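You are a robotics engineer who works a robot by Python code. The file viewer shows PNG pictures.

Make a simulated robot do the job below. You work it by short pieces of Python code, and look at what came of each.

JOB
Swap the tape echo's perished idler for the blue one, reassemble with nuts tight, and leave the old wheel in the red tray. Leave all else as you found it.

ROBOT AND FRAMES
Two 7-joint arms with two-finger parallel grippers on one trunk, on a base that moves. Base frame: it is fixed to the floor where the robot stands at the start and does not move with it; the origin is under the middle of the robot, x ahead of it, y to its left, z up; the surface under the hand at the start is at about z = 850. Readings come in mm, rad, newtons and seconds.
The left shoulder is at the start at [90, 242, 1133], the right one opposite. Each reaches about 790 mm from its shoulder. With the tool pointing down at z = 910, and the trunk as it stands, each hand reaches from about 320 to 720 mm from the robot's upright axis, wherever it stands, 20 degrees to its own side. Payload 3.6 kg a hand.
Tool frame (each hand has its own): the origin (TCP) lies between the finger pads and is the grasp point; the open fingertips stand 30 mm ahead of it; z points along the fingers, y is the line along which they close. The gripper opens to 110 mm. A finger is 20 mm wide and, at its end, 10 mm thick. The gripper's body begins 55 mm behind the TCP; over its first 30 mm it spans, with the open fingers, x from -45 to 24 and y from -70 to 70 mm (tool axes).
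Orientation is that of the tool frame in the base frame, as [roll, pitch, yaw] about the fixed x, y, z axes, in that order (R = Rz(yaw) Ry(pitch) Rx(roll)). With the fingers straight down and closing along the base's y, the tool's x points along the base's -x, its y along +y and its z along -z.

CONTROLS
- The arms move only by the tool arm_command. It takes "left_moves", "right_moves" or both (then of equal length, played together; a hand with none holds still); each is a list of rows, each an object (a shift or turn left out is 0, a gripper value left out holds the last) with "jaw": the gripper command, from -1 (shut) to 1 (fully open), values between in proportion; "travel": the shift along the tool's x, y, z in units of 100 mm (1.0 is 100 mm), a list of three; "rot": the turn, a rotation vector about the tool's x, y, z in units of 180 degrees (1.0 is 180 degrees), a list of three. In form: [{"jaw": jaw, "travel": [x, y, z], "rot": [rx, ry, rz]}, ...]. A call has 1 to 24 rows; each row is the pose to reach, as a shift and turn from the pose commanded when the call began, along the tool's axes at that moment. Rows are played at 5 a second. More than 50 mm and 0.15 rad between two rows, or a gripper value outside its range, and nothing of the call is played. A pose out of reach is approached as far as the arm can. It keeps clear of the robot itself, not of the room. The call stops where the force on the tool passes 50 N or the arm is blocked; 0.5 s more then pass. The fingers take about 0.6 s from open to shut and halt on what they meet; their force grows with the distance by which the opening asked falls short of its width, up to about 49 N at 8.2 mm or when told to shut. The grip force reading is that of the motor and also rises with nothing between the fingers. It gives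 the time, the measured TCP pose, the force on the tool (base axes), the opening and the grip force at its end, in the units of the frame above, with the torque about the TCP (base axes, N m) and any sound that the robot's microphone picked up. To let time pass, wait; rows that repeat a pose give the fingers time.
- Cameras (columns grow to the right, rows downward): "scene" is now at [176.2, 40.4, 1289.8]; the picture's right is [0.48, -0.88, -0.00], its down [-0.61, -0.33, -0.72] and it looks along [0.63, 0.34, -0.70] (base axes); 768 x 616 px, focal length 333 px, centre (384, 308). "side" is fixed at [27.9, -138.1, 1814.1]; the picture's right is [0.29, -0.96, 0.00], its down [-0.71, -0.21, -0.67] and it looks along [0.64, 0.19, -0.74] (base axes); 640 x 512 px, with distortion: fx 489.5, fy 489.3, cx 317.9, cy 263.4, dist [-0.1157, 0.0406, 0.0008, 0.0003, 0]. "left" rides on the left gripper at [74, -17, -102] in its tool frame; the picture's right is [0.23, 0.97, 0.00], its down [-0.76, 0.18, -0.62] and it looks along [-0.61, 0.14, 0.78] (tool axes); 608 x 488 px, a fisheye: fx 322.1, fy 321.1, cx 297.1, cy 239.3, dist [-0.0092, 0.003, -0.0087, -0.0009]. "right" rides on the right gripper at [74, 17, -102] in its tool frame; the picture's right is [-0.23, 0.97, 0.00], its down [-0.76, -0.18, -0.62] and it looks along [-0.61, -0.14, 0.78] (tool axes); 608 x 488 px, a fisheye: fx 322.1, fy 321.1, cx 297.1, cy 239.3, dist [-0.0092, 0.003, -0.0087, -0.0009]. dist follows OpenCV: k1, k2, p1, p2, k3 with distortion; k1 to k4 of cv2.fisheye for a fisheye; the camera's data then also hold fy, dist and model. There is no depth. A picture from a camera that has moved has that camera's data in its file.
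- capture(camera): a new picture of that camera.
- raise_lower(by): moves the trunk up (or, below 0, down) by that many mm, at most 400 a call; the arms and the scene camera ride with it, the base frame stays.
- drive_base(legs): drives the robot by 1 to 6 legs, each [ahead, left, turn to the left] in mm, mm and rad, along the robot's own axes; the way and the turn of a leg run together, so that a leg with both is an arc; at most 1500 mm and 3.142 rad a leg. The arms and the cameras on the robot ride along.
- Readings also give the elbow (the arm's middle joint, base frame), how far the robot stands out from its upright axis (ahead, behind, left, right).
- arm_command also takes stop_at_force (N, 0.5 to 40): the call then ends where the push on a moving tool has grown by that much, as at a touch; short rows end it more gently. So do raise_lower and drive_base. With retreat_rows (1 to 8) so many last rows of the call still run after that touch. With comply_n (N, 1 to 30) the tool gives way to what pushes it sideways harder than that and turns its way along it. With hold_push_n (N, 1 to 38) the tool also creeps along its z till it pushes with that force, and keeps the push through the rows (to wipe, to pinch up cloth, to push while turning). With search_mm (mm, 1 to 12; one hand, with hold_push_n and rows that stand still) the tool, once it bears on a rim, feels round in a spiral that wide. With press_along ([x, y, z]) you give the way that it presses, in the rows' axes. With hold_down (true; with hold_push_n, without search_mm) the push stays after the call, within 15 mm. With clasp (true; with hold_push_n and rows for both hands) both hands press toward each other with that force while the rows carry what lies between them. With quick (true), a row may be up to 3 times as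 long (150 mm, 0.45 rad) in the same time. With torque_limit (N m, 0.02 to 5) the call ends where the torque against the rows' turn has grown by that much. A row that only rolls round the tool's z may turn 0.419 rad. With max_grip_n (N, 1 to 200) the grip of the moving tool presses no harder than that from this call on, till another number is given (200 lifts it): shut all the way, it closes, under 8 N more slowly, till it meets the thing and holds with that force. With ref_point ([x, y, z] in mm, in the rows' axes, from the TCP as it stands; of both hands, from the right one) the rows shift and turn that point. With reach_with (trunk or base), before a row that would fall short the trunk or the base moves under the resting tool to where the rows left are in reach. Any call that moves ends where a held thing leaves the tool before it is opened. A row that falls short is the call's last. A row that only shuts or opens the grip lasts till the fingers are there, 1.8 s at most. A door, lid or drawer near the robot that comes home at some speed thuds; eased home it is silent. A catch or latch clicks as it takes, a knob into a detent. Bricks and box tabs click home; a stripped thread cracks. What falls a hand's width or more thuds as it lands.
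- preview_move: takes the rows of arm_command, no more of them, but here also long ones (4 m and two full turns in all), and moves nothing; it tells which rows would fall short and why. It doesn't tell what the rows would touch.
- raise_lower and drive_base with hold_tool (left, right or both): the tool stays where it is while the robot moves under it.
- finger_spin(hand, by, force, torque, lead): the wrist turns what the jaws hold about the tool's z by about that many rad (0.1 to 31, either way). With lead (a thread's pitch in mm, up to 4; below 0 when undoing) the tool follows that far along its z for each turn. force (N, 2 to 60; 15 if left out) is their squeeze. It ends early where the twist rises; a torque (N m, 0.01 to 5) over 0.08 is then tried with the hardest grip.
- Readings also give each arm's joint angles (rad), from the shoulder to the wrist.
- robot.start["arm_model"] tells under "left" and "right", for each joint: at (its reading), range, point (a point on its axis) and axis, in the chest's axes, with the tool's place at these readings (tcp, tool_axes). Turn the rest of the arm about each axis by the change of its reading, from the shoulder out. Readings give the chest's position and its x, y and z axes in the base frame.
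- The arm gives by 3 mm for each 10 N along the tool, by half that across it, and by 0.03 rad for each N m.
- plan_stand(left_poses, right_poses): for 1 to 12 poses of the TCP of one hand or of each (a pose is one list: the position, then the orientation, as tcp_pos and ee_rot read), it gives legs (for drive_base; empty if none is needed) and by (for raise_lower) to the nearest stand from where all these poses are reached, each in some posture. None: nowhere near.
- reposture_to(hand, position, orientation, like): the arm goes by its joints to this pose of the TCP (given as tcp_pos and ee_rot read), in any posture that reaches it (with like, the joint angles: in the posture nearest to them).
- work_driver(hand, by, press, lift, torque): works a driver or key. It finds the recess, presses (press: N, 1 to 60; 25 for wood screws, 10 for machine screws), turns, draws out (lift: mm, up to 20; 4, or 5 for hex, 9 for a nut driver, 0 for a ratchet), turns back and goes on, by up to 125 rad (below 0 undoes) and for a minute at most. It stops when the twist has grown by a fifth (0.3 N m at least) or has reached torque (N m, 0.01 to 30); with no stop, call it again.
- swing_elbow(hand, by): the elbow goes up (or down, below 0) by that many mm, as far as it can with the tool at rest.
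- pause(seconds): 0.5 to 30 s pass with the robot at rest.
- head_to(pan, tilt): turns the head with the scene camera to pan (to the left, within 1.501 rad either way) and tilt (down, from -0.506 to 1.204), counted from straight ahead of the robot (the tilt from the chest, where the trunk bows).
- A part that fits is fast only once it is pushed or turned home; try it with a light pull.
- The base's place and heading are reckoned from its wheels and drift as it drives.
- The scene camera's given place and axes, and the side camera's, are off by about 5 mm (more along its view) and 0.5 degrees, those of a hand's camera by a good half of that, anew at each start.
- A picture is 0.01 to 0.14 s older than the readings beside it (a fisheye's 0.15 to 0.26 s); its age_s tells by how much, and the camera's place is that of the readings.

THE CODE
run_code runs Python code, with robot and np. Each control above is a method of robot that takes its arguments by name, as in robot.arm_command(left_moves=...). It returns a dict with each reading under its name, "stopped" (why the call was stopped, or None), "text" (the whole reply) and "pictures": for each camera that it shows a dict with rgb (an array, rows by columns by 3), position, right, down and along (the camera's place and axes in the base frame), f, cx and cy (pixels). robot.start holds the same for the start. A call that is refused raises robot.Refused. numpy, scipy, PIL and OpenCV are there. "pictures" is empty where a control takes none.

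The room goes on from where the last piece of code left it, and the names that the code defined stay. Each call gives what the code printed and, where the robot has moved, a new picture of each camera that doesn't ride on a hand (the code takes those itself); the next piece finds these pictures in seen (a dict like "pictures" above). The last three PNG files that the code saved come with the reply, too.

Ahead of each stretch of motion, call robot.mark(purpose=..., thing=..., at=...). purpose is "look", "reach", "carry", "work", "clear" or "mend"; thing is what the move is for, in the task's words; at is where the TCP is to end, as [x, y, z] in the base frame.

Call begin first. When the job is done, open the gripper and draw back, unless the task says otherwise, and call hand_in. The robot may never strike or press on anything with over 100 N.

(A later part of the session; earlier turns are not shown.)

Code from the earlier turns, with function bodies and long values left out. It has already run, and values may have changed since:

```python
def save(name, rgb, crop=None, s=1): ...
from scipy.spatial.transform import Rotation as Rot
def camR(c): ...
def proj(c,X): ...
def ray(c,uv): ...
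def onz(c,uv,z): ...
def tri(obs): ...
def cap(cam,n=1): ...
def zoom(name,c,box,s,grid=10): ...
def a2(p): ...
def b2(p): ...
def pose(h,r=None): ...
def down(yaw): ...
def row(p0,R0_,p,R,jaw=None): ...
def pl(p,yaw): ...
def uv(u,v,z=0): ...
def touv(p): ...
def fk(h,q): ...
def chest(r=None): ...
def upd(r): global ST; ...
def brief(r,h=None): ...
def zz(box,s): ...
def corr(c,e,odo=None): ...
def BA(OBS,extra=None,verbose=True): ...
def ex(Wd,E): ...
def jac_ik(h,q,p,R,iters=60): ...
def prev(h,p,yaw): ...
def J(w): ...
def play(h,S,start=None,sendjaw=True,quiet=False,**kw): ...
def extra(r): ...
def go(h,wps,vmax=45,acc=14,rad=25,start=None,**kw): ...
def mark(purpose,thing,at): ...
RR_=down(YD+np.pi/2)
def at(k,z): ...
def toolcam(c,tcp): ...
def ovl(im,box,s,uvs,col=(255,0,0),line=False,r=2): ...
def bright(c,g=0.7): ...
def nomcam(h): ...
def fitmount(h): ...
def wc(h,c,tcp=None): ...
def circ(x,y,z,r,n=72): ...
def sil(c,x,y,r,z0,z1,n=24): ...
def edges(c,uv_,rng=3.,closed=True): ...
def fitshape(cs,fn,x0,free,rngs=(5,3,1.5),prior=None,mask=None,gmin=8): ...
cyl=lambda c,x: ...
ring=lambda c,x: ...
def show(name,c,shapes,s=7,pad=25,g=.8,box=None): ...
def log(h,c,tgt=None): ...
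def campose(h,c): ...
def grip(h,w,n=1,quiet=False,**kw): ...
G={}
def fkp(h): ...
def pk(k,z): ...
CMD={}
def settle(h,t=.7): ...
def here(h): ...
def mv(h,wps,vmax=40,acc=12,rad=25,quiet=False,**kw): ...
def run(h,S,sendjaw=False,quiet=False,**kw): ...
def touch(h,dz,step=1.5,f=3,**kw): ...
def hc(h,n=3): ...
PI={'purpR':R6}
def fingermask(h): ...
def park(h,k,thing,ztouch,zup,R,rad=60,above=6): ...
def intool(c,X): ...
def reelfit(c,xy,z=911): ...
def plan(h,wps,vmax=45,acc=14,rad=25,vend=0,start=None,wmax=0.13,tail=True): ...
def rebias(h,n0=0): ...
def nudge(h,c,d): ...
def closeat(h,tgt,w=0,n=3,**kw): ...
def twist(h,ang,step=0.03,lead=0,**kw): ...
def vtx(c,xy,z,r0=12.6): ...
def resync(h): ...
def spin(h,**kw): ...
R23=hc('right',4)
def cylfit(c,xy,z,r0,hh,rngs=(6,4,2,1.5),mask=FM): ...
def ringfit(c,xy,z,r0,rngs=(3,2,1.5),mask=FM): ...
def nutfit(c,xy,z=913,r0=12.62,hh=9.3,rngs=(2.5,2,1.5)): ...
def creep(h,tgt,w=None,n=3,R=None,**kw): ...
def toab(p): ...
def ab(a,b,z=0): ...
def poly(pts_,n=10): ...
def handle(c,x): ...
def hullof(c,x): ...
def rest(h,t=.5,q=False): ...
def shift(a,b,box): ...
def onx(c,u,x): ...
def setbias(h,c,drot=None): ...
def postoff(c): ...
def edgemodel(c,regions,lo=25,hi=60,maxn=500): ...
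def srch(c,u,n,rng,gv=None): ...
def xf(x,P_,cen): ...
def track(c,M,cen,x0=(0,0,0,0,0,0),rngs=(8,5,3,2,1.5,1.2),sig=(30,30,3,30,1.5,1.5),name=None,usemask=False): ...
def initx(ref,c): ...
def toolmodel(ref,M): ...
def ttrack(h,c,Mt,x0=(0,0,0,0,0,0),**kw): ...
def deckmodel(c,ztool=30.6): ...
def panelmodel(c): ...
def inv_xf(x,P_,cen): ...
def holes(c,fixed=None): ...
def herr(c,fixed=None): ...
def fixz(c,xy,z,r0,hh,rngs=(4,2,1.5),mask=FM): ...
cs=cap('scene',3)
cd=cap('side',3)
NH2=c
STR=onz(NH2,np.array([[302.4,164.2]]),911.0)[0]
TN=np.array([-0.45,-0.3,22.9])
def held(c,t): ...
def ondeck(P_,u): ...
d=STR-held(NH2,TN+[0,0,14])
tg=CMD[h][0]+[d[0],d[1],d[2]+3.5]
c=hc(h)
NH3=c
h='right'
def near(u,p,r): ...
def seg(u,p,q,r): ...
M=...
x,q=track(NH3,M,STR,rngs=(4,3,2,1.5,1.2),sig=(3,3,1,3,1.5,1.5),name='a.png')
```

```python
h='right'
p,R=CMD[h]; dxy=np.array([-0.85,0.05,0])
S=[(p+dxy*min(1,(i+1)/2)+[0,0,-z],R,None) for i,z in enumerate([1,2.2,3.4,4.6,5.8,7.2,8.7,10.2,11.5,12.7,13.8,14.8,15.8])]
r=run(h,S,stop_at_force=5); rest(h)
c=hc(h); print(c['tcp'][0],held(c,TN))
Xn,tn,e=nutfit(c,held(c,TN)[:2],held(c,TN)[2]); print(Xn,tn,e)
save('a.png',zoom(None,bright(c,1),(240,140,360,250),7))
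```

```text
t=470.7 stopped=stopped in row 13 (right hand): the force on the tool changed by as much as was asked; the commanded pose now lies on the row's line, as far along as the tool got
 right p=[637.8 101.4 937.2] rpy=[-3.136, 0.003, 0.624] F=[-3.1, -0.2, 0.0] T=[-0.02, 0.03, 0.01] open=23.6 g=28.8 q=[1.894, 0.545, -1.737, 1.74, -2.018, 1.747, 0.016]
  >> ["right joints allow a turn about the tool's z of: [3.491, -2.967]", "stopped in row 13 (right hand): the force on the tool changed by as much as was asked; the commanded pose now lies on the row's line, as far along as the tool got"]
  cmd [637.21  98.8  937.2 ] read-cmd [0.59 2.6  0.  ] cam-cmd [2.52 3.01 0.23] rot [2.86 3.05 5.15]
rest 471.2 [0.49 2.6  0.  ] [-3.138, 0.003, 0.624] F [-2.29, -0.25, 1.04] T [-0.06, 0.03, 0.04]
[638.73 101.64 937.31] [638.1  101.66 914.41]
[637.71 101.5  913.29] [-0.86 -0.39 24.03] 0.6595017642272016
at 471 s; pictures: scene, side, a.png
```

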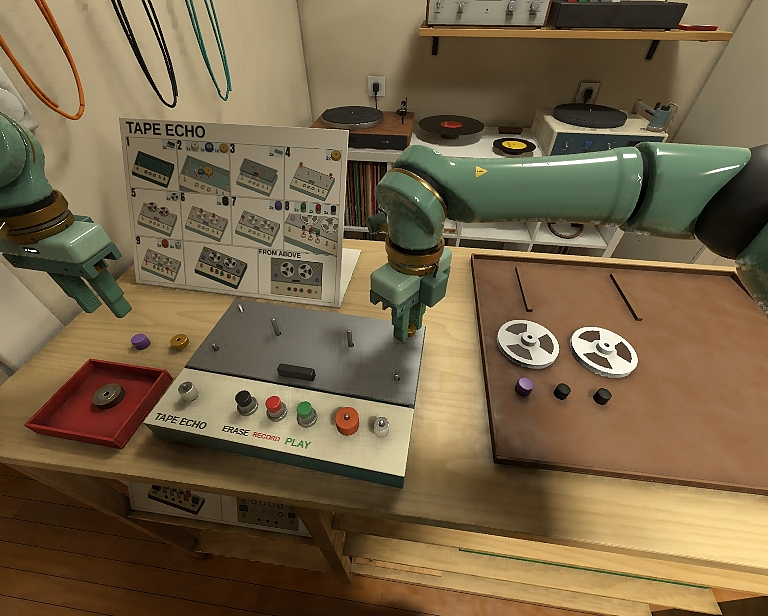

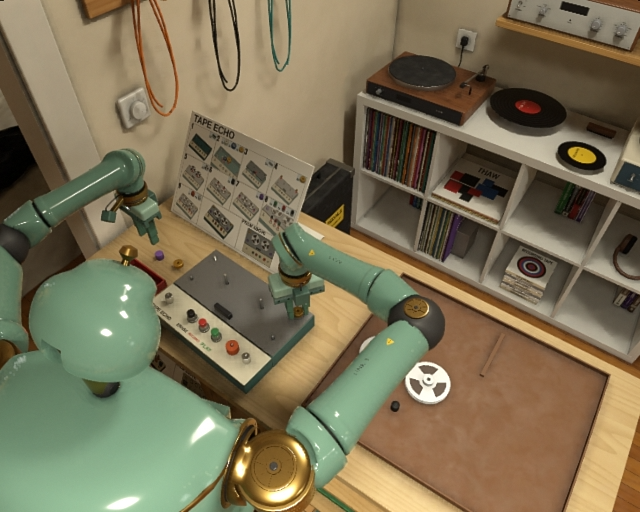

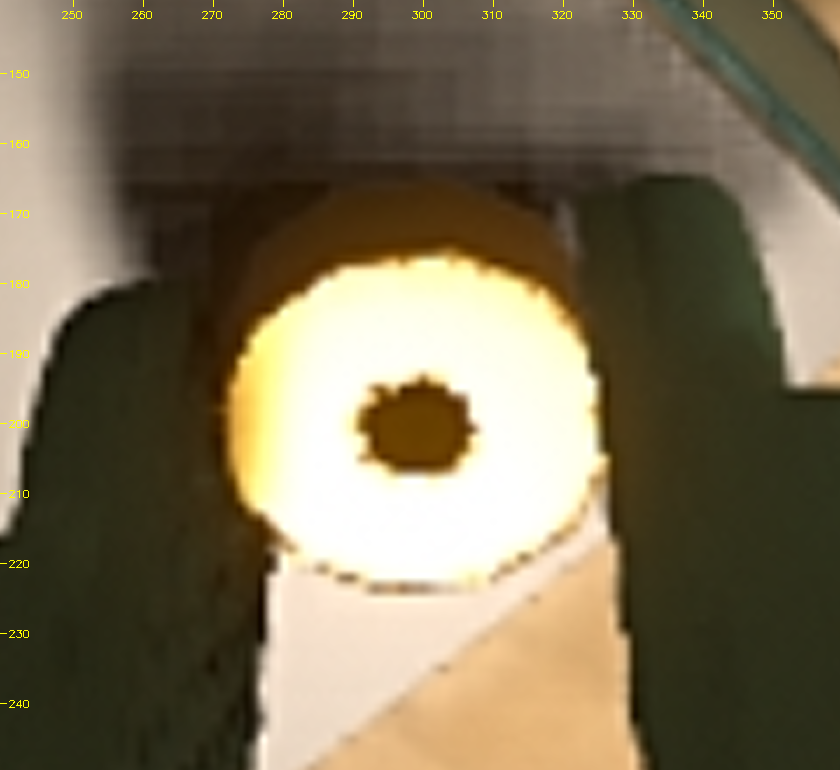

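```python
h='right'
mark('work','right brass nut',[638.6,101.1,935])
N0=c
p,R=CMD[h]; off=np.array([-0.6,-0.35,0]); cen=p+R.apply(off)+[-0.3,0,0]
angs=np.cumsum([.08,.14,.2,.24,.24,.24,.24,.24,.24,.2,.14,.08]); S=[]
for a in angs:
    Ri=R*Rot.from_rotvec([0,0,a]); S.append((cen-Ri.apply(off),Ri,None))
try:
    r=run(h,S,hold_push_n=3,torque_limit=0.15)
except robot.Refused as e: print('refused',e)
print(r['text'][:1500])
rest(h); c=hc(h); N1=c; print(c['tcp'][0],held(c,TN))
Xn,tn,e=nutfit(c,held(c,TN)[:2],held(c,TN)[2]); print(Xn,tn,e)
save('a.png',zoom(None,bright(c,1),(240,140,360,250),7))
```

```text
t=474.0 stopped=None
 right p=[639.1 101.7 938.3] rpy=[-3.133, 0.006, -1.66] F=[4.9, 5.2, 0.0] T=[0.04, -0.03, 0.02] open=23.6 g=28.5 q=[1.682, 0.553, -1.461, 1.751, -2.304, 2.007, 2.18]
  >> ["right joints allow a turn about the tool's z of: [1.222, -5.236]"]
  cmd [635.82  98.17 937.2 ] read-cmd [3.28 3.53 1.1 ] cam-cmd [ 2.75  3.04 -0.18] rot [ 6.61 -6.54  3.62]
t: 474.0
left_tcp_pos: [717.1, 516.2, 985.7]
left_ee_rot: [-3.139, 0.003, 2.751]
left_ft_force: [0.2, 0.3, 0.2]
left_torque: [-0.02, 0.0, 0.0]
left_opening: 38.5
left_grip_force: 0.1
left_joint angles: [1.763, 0.759, -1.405, 1.396, 2.276, -2.14, 0.986]
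left_elbow: [469.0, 661.9, 1132.8]
right_tcp_pos: [639.1, 101.7, 938.3]
right_ee_rot: [-3.133, 0.006, -1.66]
right_ft_force: [4.9, 5.2, 0.0]
right_torque: [0.04, -0.03, 0.02]
right_opening: 23.6
right_grip_force: 28.5
right_joint angles: [1.682, 0.553, -1.461, 1.751, -2.304, 2.007, 2.18]
right_elbow: [501.0, -155.1, 1108.8]
right joints allow a turn about the tool's z of: [1.222, -5.236]
trunk travel left (down, up): [-247.0, 516.0]
robot x, y, heading: [134.5, 225.9, -0.002]
stands out: [637.0, 301.0, 506.0, 445.0]
chest position: [205.7, 227.3, 1133.5]
chest axes: [[0.9797, -0.0025, -0.2003], [0.0024, 1.0, -0.0005], [0.2003, 0.0, 0.9797]]
head pan, tilt: [-0.202, 0.782]
rest 474.5 [3.38 3.63 1.1 ] [-3.137, 0.002, -1.66] F [4.13, 3.94, 1.45] T [0.08, -0.16, 0.01]
[638.94 100.9  937.99] [639.4  101.39 915.09]
[639.03 100.57 916.83] [ 0.4  -0.01 21.16] 0.24566705211925344
at 474 s; pictures: scene, side, a.png
```

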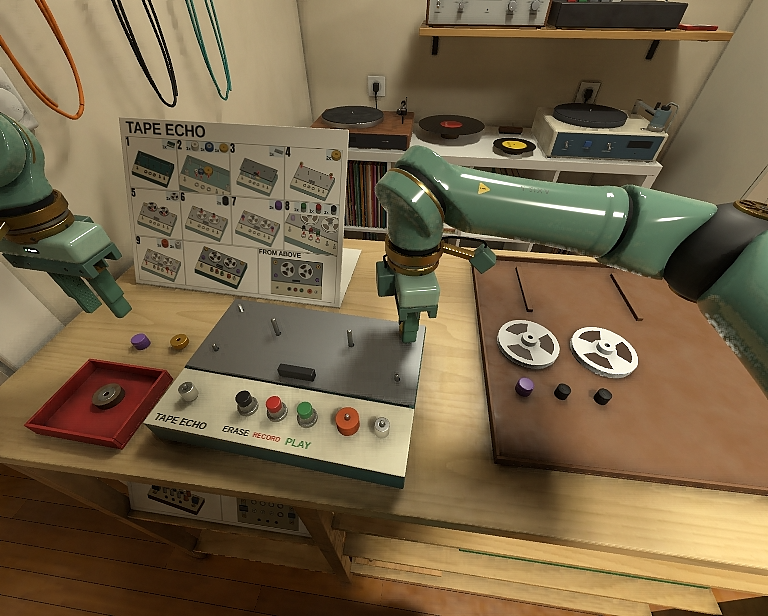

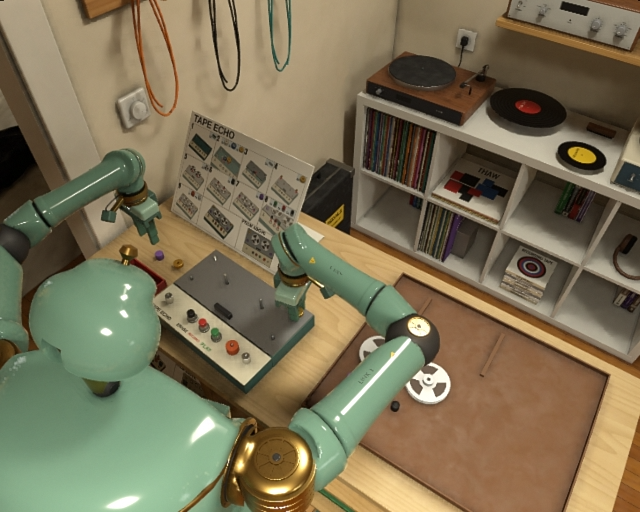

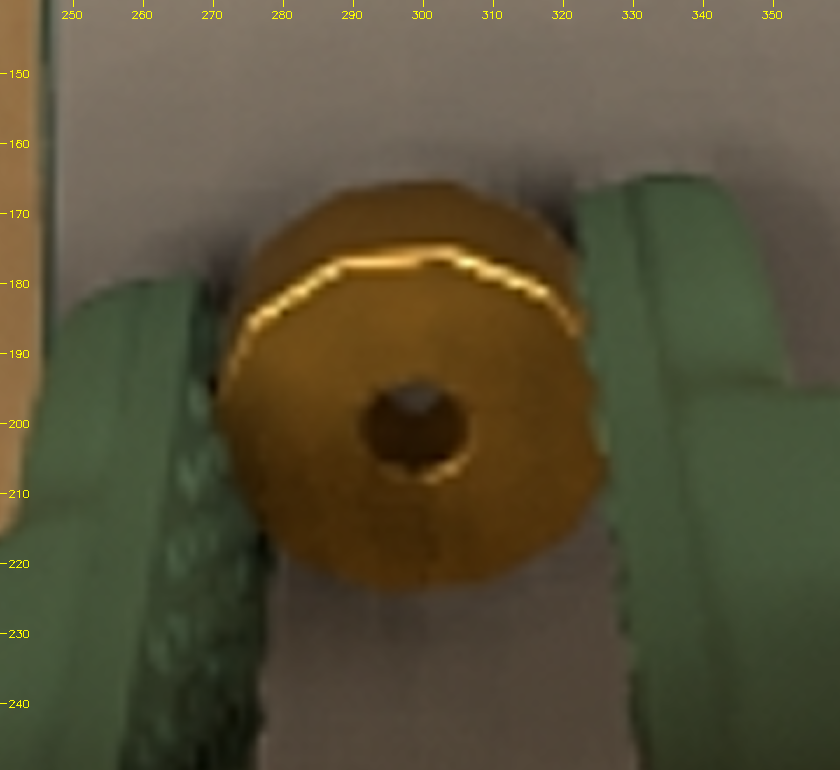

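```python
h='right'
p,R=CMD[h]
r=run(h,[(p+[0.8,0.4,0],R,None)],quiet=True)
print(vtx(N1,Xn[:2],Xn[2]))
r=spin(h,by=31,lead=1,force=15,torque=0.3)
c=hc(h); N2=c; Xn,tn,e=nutfit(c,(639,100.8),914,rngs=(4,2.5,2,1.5)); print(Xn,tn,e,vtx(c,Xn[:2],Xn[2]))
save('a.png',np.hstack([zoom(None,bright(k,1),(240,140,360,250),6) for k in (c,G['nutR'])]))
```

```text
(np.float64(5.017670047304036), np.float64(0.14766782558818425))
t=540.5 stopped=None
 right p=[638.  101.8 935.2] rpy=[-3.14, 0.006, -2.549] F=[-0.1, -0.1, 0.7] T=[0.01, 0.01, 0.02] open=36.5 g=0.0 q=[1.616, 0.545, -1.382, 1.747, -2.402, 2.091, 3.016]
  >> ['fingers rolled: 19.722', 'strokes: 7']
{'stopped': None, 't': 540.5, 'fingers rolled': 19.722, 'strokes': 7}
[638.65 102.19 912.86] [-0.97  0.35 21.95] 0.2552400870713996 (np.float64(14.314043664305105), np.float64(0.09493990458192189))
at 541 s; pictures: scene, side, a.png
```

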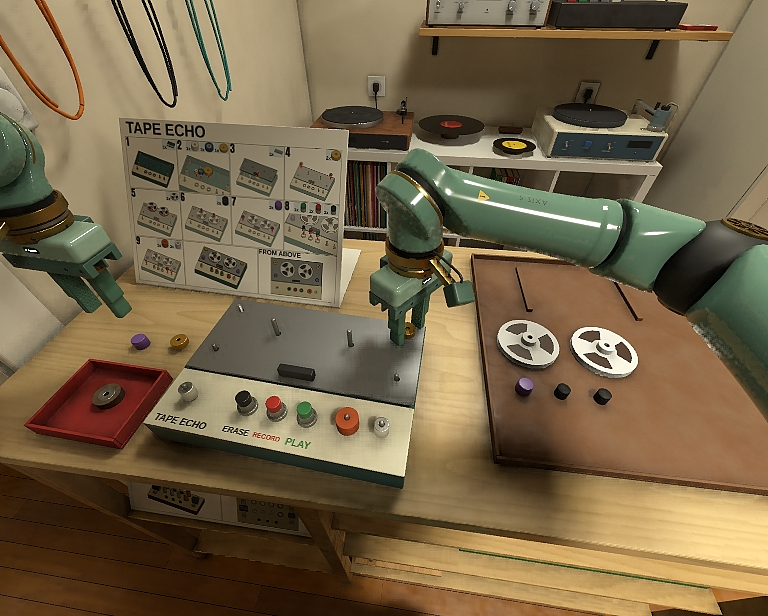

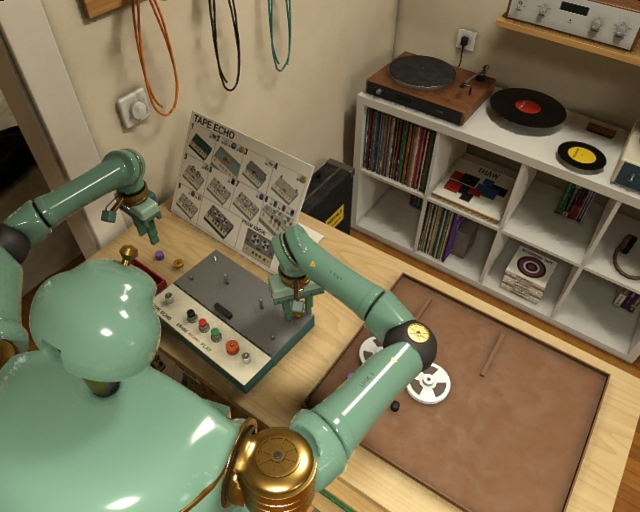

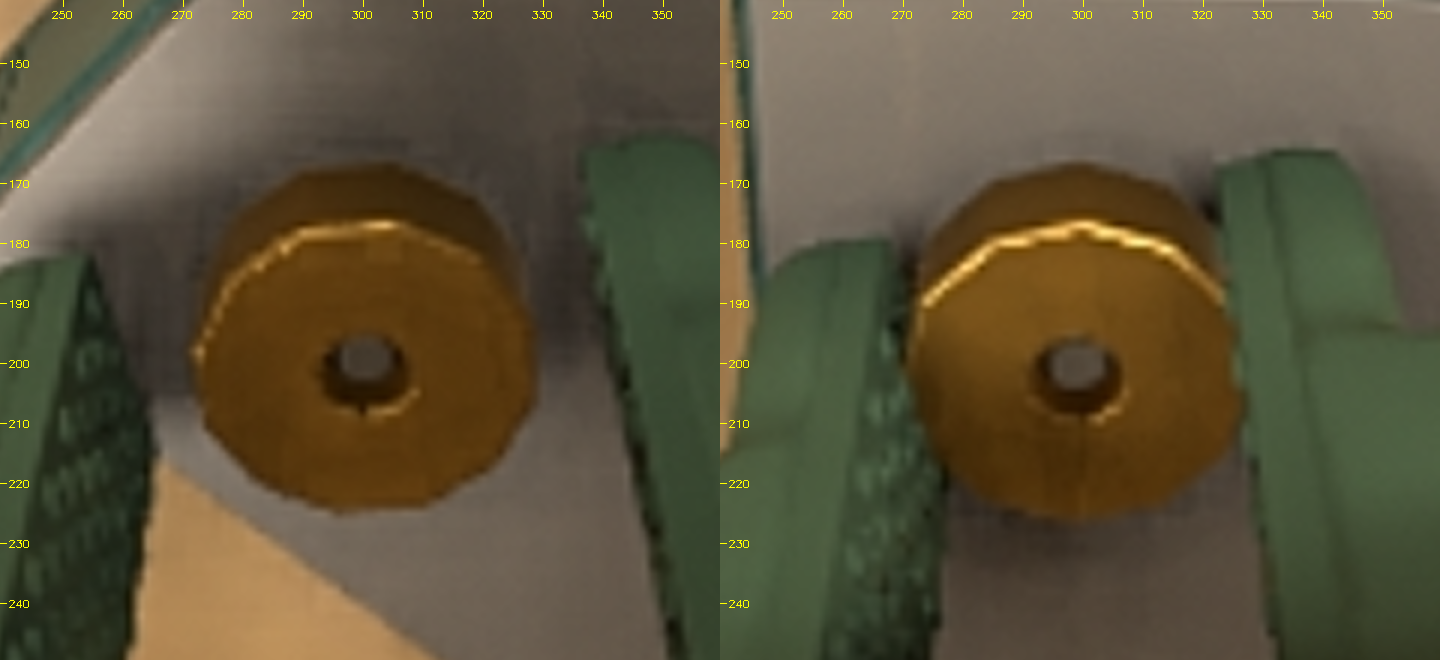

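```python
h='right'
r=run(h,[(nudge(h,c,[-0.8,0.3,1.2]),CMD[h][1],None)],quiet=True)
r=spin(h,by=15,lead=1,force=15,torque=0.3)
print(r['text'][-600:])
c=hc(h); N3=c; Xn,tn,e=nutfit(c,(639,101.3),912.5,rngs=(4,2.5,2,1.5)); print(Xn,tn,e,vtx(c,Xn[:2],Xn[2]))
save('a.png',np.hstack([zoom(None,bright(k,1),(240,140,360,250),6) for k in (c,G['nutR'])]))
```

```text
t=584.7 stopped=the twist at the wrist rose to the torque asked for
 right p=[637.7 101.1 934.9] rpy=[-3.137, -0.008, -0.5] F=[0.1, -1.4, -0.2] T=[-0.05, -0.01, -0.03] open=37.2 g=0.1 q=[1.824, 0.552, -1.655, 1.749, -2.119, 1.82, 1.121]
  >> ['fingers rolled: 7.261', 'strokes: 5', 'stopped: the twist at the wrist rose to the torque asked for']
{'stopped': 'the twist at the wrist rose to the torque asked for', 't': 584.7, 'fingers rolled': 7.261, 'strokes': 5}
orce: [0.22, -0.07, -0.13]
right_torque: [-0.05, -0.01, -0.03]
right_opening: 37.2
right_grip_force: 0.1
right_joint angles: [1.824, 0.552, -1.655, 1.749, -2.119, 1.82, 1.121]
right_elbow: [501.0, -156.0, 1143.4]
trunk travel left (down, up): [-247.0, 516.0]
robot x, y, heading: [134.4, 225.9, -0.002]
stands out: [636.0, 301.0, 506.0, 444.0]
chest position: [205.2, 226.8, 1133.6]
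chest axes: [[0.9798, -0.0024, -0.1998], [0.0024, 1.0, -0.0001], [0.1998, -0.0004, 0.9798]]
head pan, tilt: [-0.202, 0.782]
fingers rolled: 7.261
strokes: 5
stopped: the twist at the wrist rose to the torque asked for
[638.89 100.47 913.71] [ 0.31  0.12 21.06] 0.24732026041246724 (np.float64(20.59168725426032), np.float64(0.09683230706385818))
at 585 s; pictures: scene, side, a.png
```

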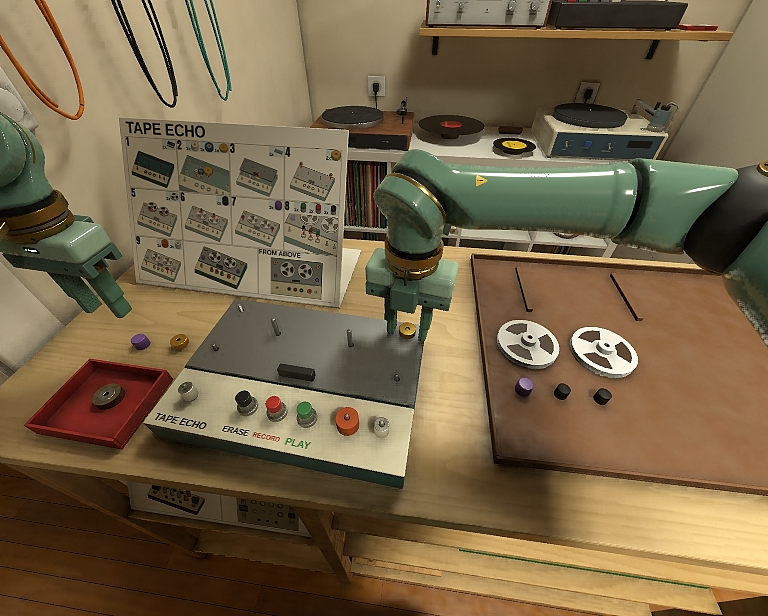

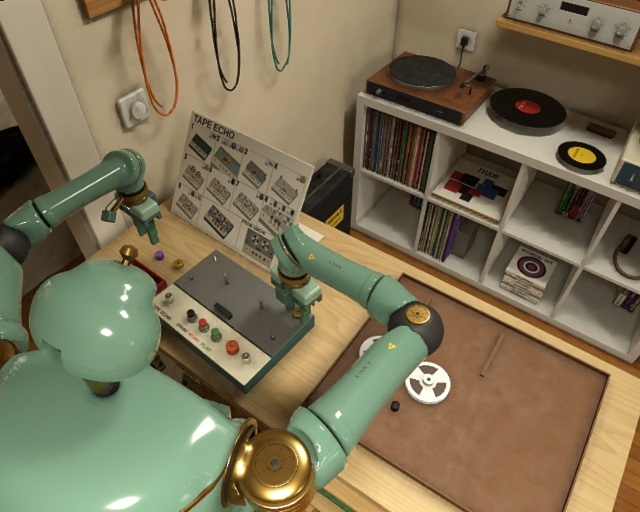

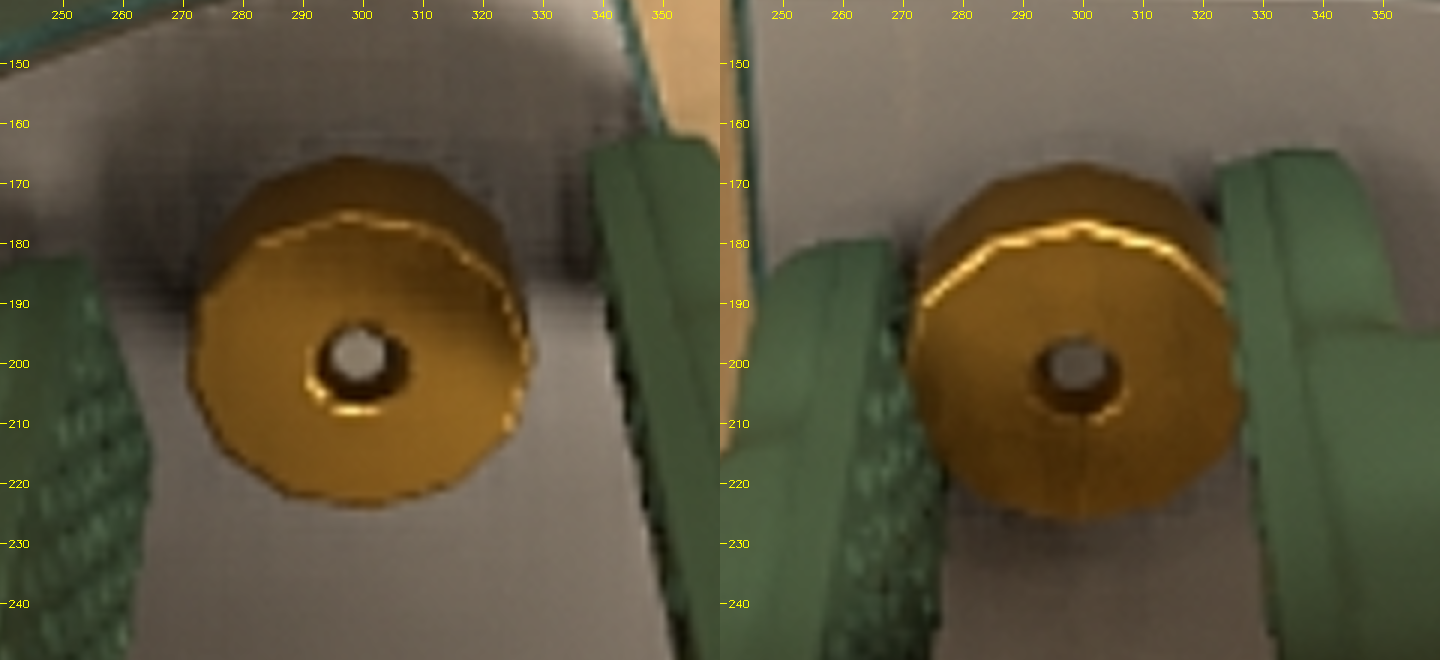

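```python
h='right'
p,R=CMD[h]
mark('clear','right brass nut',[p[0],p[1],985])
r=mv(h,[(np.r_[p[:2],990],),([575.2,-211.6,975],RR_),([575.2,-211.6,920],)],vmax=45,acc=12,rad=40,quiet=True); print(r['stopped'])
h='left'
c=hc(h); X,t,e=nutfit(c,(731.3,465.1),862,rngs=(4,3,2,1.5)); print(X,t,e)
Xp,tp,e=nutfit(PI['nutL'],(731.3,465.1),862); print(Xp,tp,e,vtx(PI['nutL'],Xp[:2],Xp[2]))
print(fixz(c,(731.3,465.1),Xp[2],12.62,9.3),vtx(c,X[:2],X[2]))
show('a.png',c,[sil(c,X[0],X[1],12.62,X[2]-9.3,X[2])],s=8,pad=30)
p,R=CMD[h]
for ez in (157.3,217.3,247.3,277.3):
    Rg=Rot.from_euler('xyz',[180,0,ez],degrees=True)
    S=plan(h,[([731.3,465.1,960],Rg),([731.3,465.1,882],),([731.3,465.1,985],),([743.8,355.8,985],),([743.8,355.8,932],)],vmax=100,acc=100,wmax=.4,start=CMD[h])
    pv=robot.preview_move(left_moves=[row(p,R,s[0],s[1],None) for s in S][:24]); print(ez,len(S),pv['text'][:300])
```

```text
None
[738.69 461.56 858.64] [-39.75 -42.53 127.7 ] 0.20573129671543042
[730.6  465.26 865.18] [ 0.71 -0.11 17.25] 0.2133853979879533 (np.float64(1.3995151125189833), np.float64(0.16404223917523109))
(array([733.1 , 466.41, 865.18]), array([-32.75, -40.17, 121.14]), 0.37758637702218834) (np.float64(5.026116981387909), np.float64(0.3447691995711723))
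157.3 9 every row is in reach
217.3 11 every row is in reach
247.3 13 every row is in reach
277.3 14 every row is in reach
at 589 s; pictures: scene, side, a.png
```

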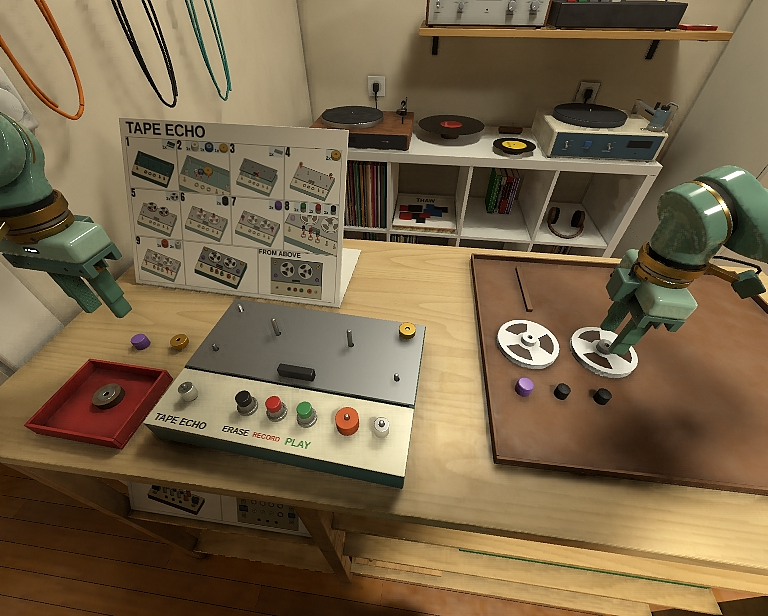

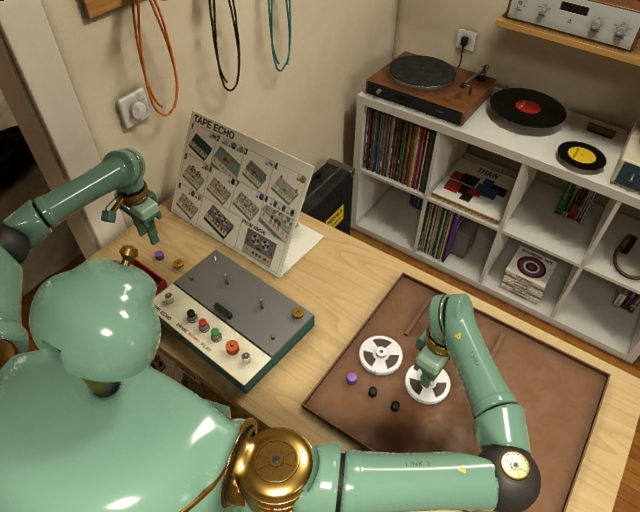

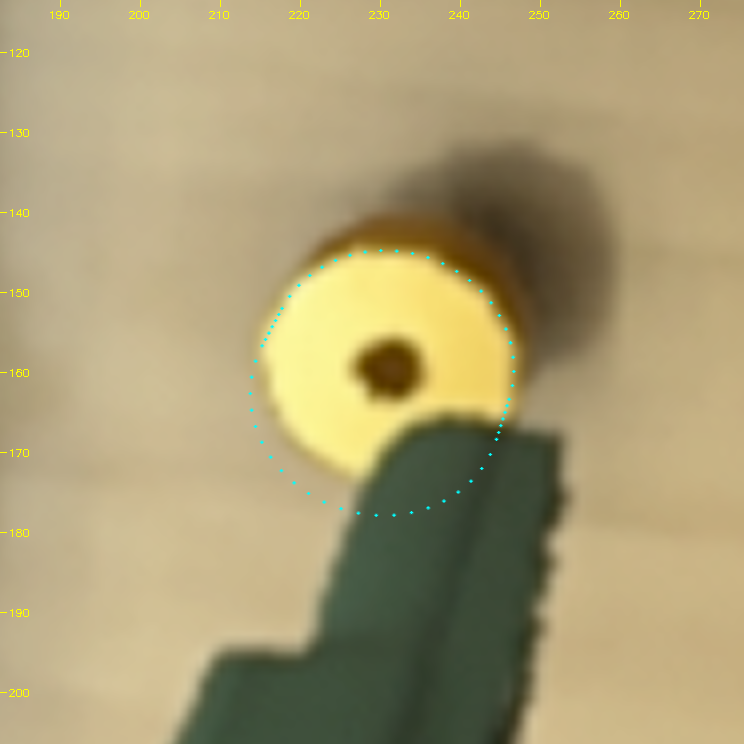

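```python
h='left'
RLn=Rot.from_euler('xyz',[180,0,166.4],degrees=True)
mark('reach','left brass nut',[731,465.2,884])
r=mv(h,[([730.3,465.6,945],RLn,37),([730.3,465.6,905],)],vmax=35,acc=10,rad=30); rest(h)
c=hc(h); X,t,e=nutfit(c,(731,465.2),864.5,rngs=(3,2,1.5)); print(X,t,e,vtx(c,X[:2],X[2])); print(fixz(c,(731,465.2),864.5,12.62,9.3,rngs=(3,2,1.5)))
show('a.png',c,[sil(c,X[0],X[1],12.62,X[2]-9.3,X[2])],s=7,pad=30)
print(tri([(cs,(348,128)),(cd,(313,165))]),tri([(cs,(118,117)),(cd,(193,112))]))
```

```text
t=591.1 stopped=None
 left p=[732.8 464.4 906.2] rpy=[3.14, 0.003, 2.911] F=[-0.4, -0.2, -0.5] T=[0.01, -0.04, 0.02] open=37.9 g=0.0 q=[1.623, 0.625, -1.433, 1.328, 2.068, -1.936, 1.093]
  >> ["left joints allow a turn about the tool's z of: [4.363, -2.094]"]
  cmd [730.3 465.6 905. ] read-cmd [ 2.5 -1.2  1.2] cam-cmd [ 2.37 -1.41 -0.06] rot [ 0.39 -3.15  9.28]
rest 591.6 [ 2.5 -1.2  1.5] [3.14, 0.003, 2.911] F [-0.39, -0.11, -0.1] T [-0.02, -0.05, -0.01]
[734.05 465.03 861.76] [-0.99  0.95 44.09] 0.2531916760712201 (np.float64(28.011596705125044), np.float64(0.1916532067067621))
(array([732.38, 465.23, 864.5 ]), array([ 0.67,  0.77, 41.34]), 0.3907189867226014)
(array([ 935.64,  145.61, 1103.05]), [array([-1.36, -1.21]), array([0.69, 0.92])]) (array([1084.6 ,  546.28, 1100.07]), [array([1.69, 0.41]), array([-0.89, -0.29])])
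at 592 s; pictures: scene, side, a.png
```

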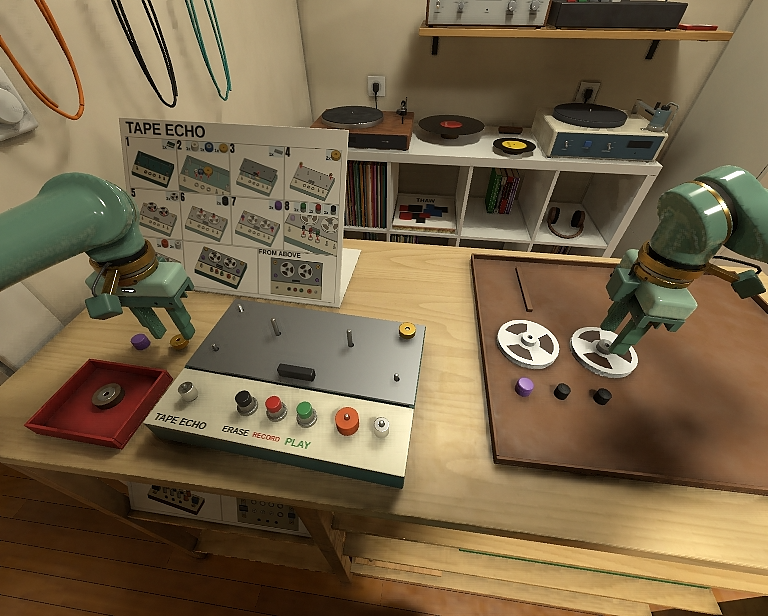

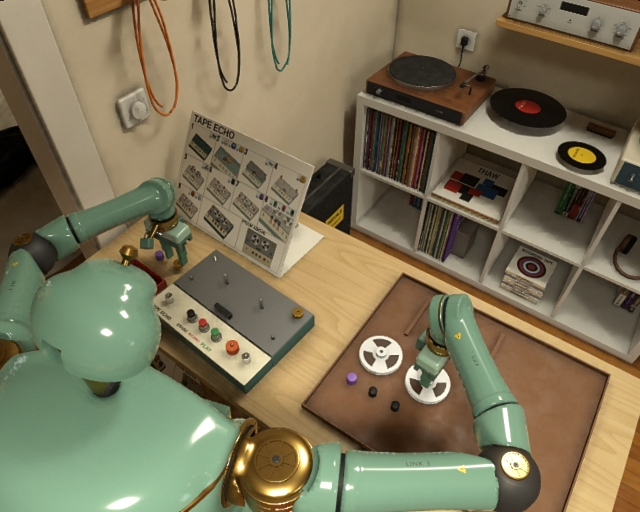

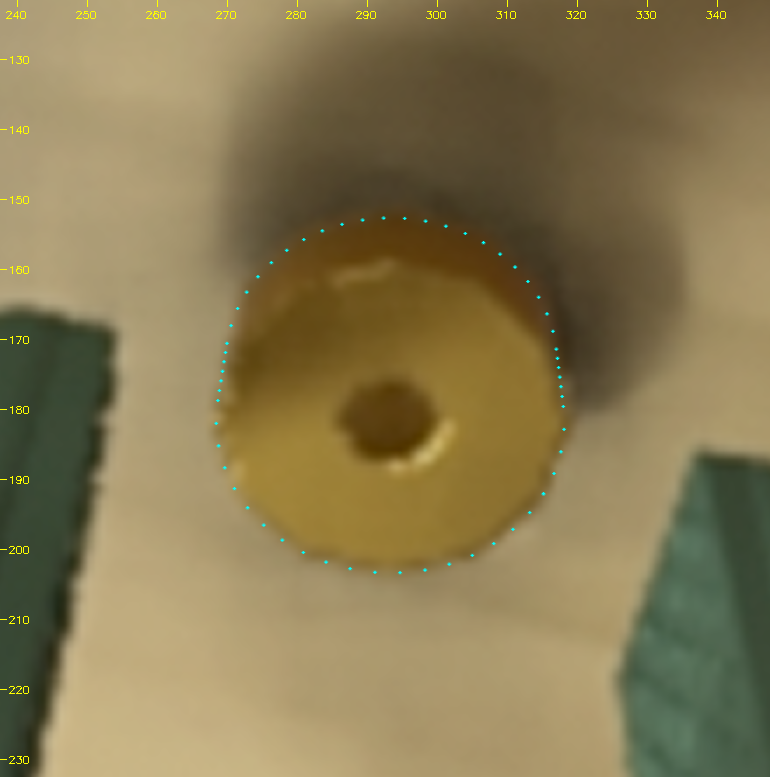

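```python
h='left'
tg=nudge(h,c,[0,0.85,22.0]); Rn=Rot.from_euler('z',-2,degrees=True)*CMD[h][1]
r=mv(h,[(tg,Rn,32)],vmax=12,acc=6,quiet=True)
r=grip(h,0,max_grip_n=35)
c=hc(h); X,t,e=nutfit(c,(732.5,465.2),863.5); print(X,t,e); LN0=c
if 21<r['left_opening']<26:
    p,R=CMD[h]; RLs=Rot.from_euler('xyz',[180,0,262],degrees=True)
    mark('carry','left brass nut',[743.8,355.8,938])
    r=mv(h,[(np.r_[p[:2],975],Rot.from_euler('xyz',[180,0,195],degrees=True)),([743.8,355.8,980],RLs),([743.8,355.8,973],)],vmax=32,acc=10,rad=[35,5]); rest(h)
    c=hc(h); LN1=c; pn=held(c,t); Xn,tn,e=nutfit(c,pn[:2],pn[2]); print('nut',Xn,tn,e)
    show('a.png',c,[sil(c,Xn[0],Xn[1],12.62,Xn[2]-9.3,Xn[2]),sil(c,743.8,355.8,3,899,911)],s=9,pad=15)
    save('b.png',bright(c,.8)['rgb'],None,2)
```

```text
t=594.6 stopped=None
 left p=[732.7 466.3 884.2] rpy=[-3.14, 0.002, 2.877] F=[1.7, 0.2, 0.1] T=[0.0, -0.01, -0.04] open=23.5 g=28.7 q=[1.578, 0.62, -1.426, 1.309, 2.018, -1.897, 1.025]
  >> ["left joints allow a turn about the tool's z of: [4.189, -2.094]"]
[732.4  466.73 864.36] [ 0.63 -0.08 19.22] 0.22604394736904246
t=598.7 stopped=None
 left p=[747.  354.6 976. ] rpy=[3.141, -0.001, -1.71] F=[-0.5, -1.7, -0.1] T=[0.01, -0.01, 0.01] open=23.5 g=28.7 q=[1.948, 0.33, -1.775, 1.148, 2.358, -1.822, 2.801]
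  >> ["left joints allow a turn about the tool's z of: [6.283, -0.524]"]
  cmd [743.8 355.8 973. ] read-cmd [ 3.2 -1.2  3. ] cam-cmd [ 1.7  -1.33  1.51] rot [-2.6   1.08 -0.4 ]
rest 599.2 [ 3.2 -1.   2.9] [3.141, -0.001, -1.71] F [0.08, -0.12, -0.65] T [0.01, 0.02, 0.0]
nut [745.91 355.93 953.26] [-1.19  0.46 21.94] 0.2117022014232509
at 599 s; pictures: scene, side, a.png, b.png
```

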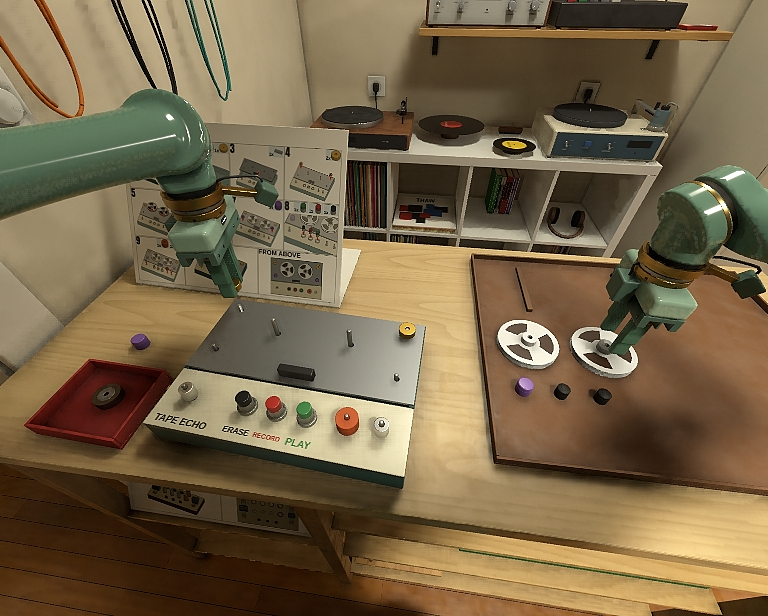

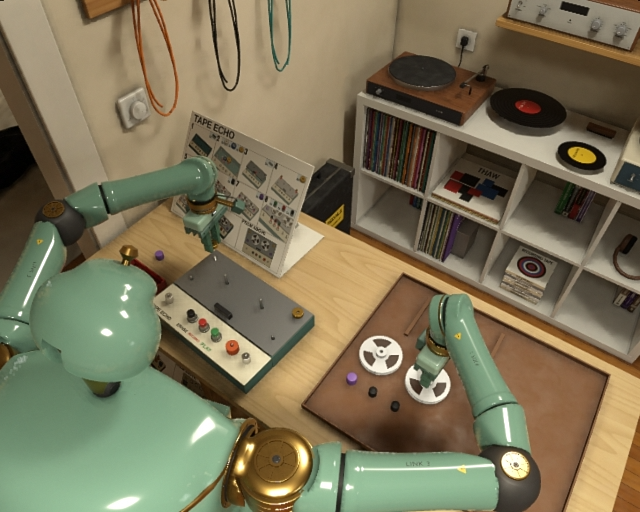

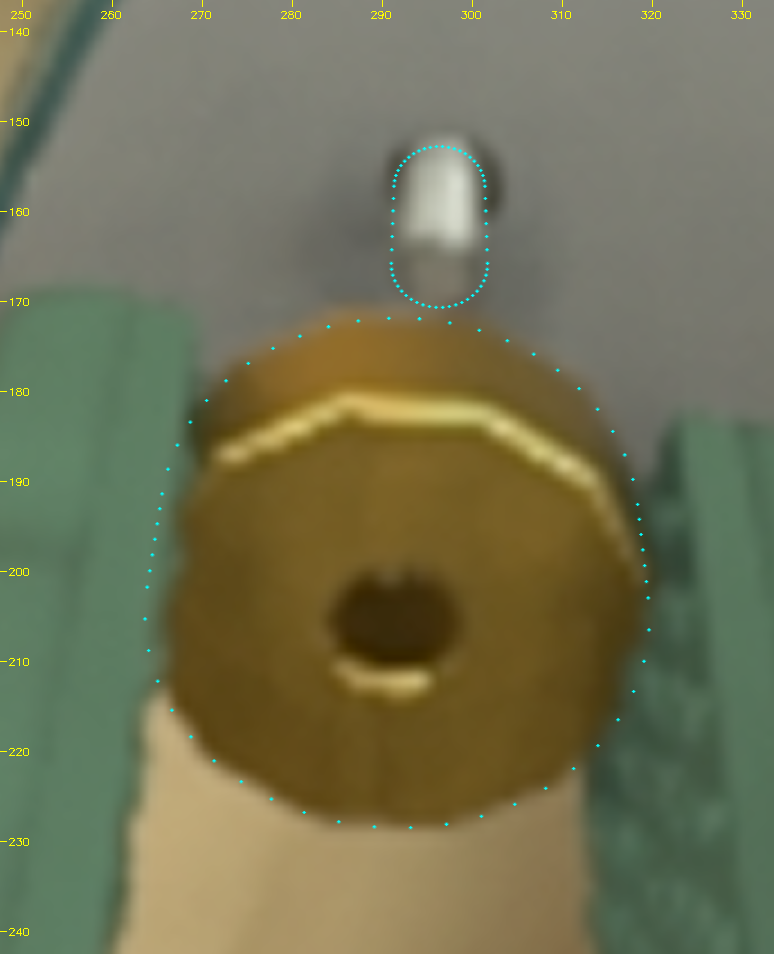

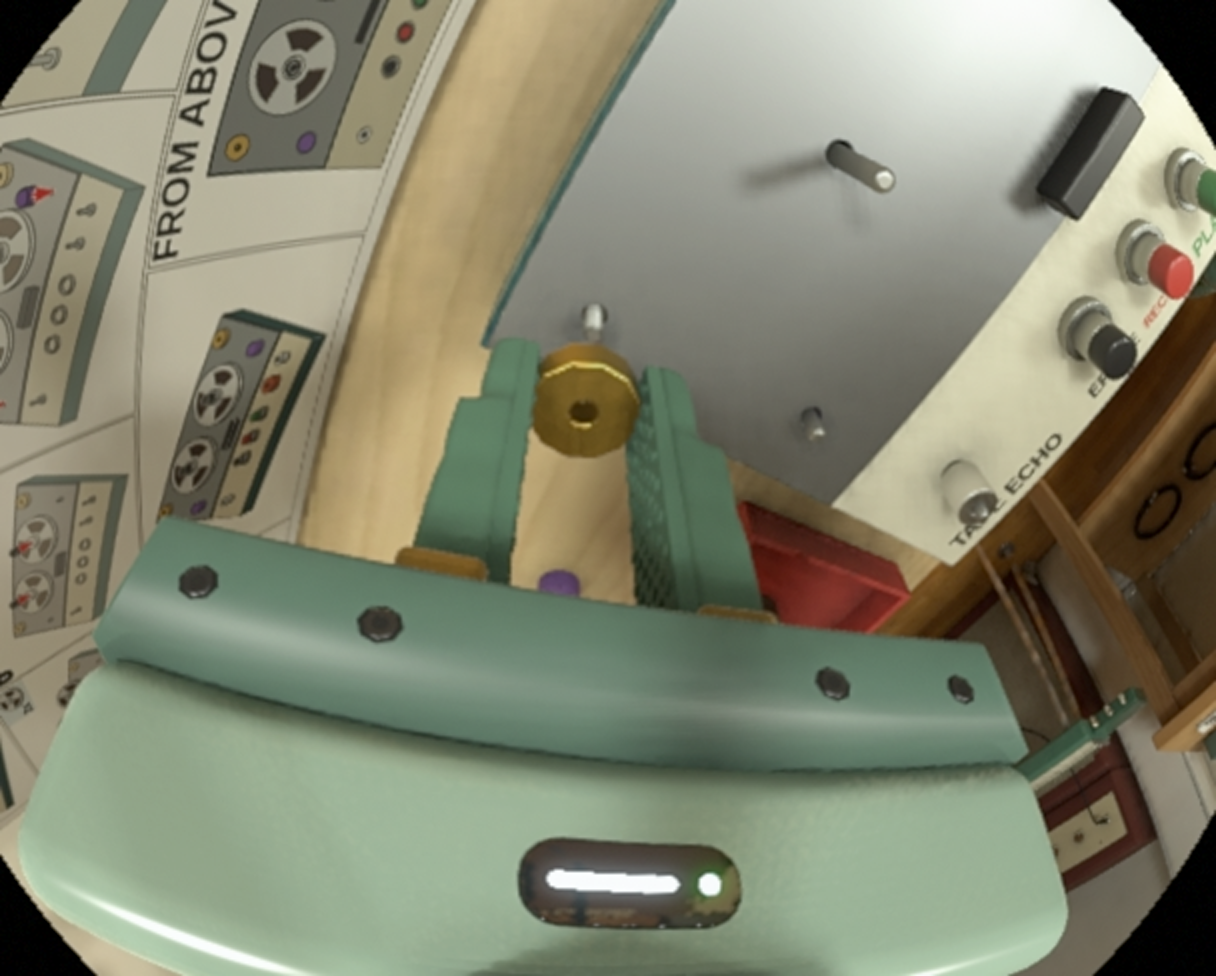

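```python
h='left'
TNL=np.array([0.4,0,19.6])
STL=onz(LN1,np.array([[296.3,166.6]]),911.0)[0]; print(STL)
ML=edgemodel(LN1,[(898.7,lambda P_,u: seg(u,(420,247),(525,112),5)|near(u,(417,76),7)&(u[:,0]<418)&(u[:,1]<78)|seg(u,(368,231),(414,251),3)|seg(u,(337,4),(287,80),3.5)|seg(u,(287,80),(246,168),4))],lo=15,hi=40)
print(track(LN1,ML,STL,rngs=(2,1.5),name='b.png'))
d=STL-held(LN1,TNL+[0,0,14]); print(d)
tg=CMD[h][0]+[d[0],d[1],d[2]+3.]
r=mv(h,[(tg+[0,0,10],),(tg,)],vmax=12,acc=6,rad=4,quiet=True); rest(h)
c=hc(h); LN2=c; print(STL-held(c,TNL+[0,0,14]))
x,q=track(c,ML,STL,rngs=(4,3,2,1.5,1.2),sig=(3,3,1,3,1.5,1.5),name='a.png'); print(x,q,STL+x[:3]-held(c,TNL+[0,0,14]))
```

```text
[743.77 356.23 911.  ]
(array([ 0.  ,  0.01, -0.  , -0.  ,  0.02,  0.  ]), (0.0, 1.0, 500))
[ -2.36   1.96 -30.6 ]
rest 601.0 [ 2.56 -0.16  0.9 ] [3.141, -0.001, -1.71] F [0.07, -0.17, -0.79] T [-0.03, 0.0, 0.02]
[ 0.89 -0.12 -2.07]
[-0.23 -0.11 -0.06  0.02  0.19  0.04] (0.12, 0.99, 464) [ 0.66 -0.23 -2.13]
at 601 s; pictures: scene, side, b.png, a.png
```

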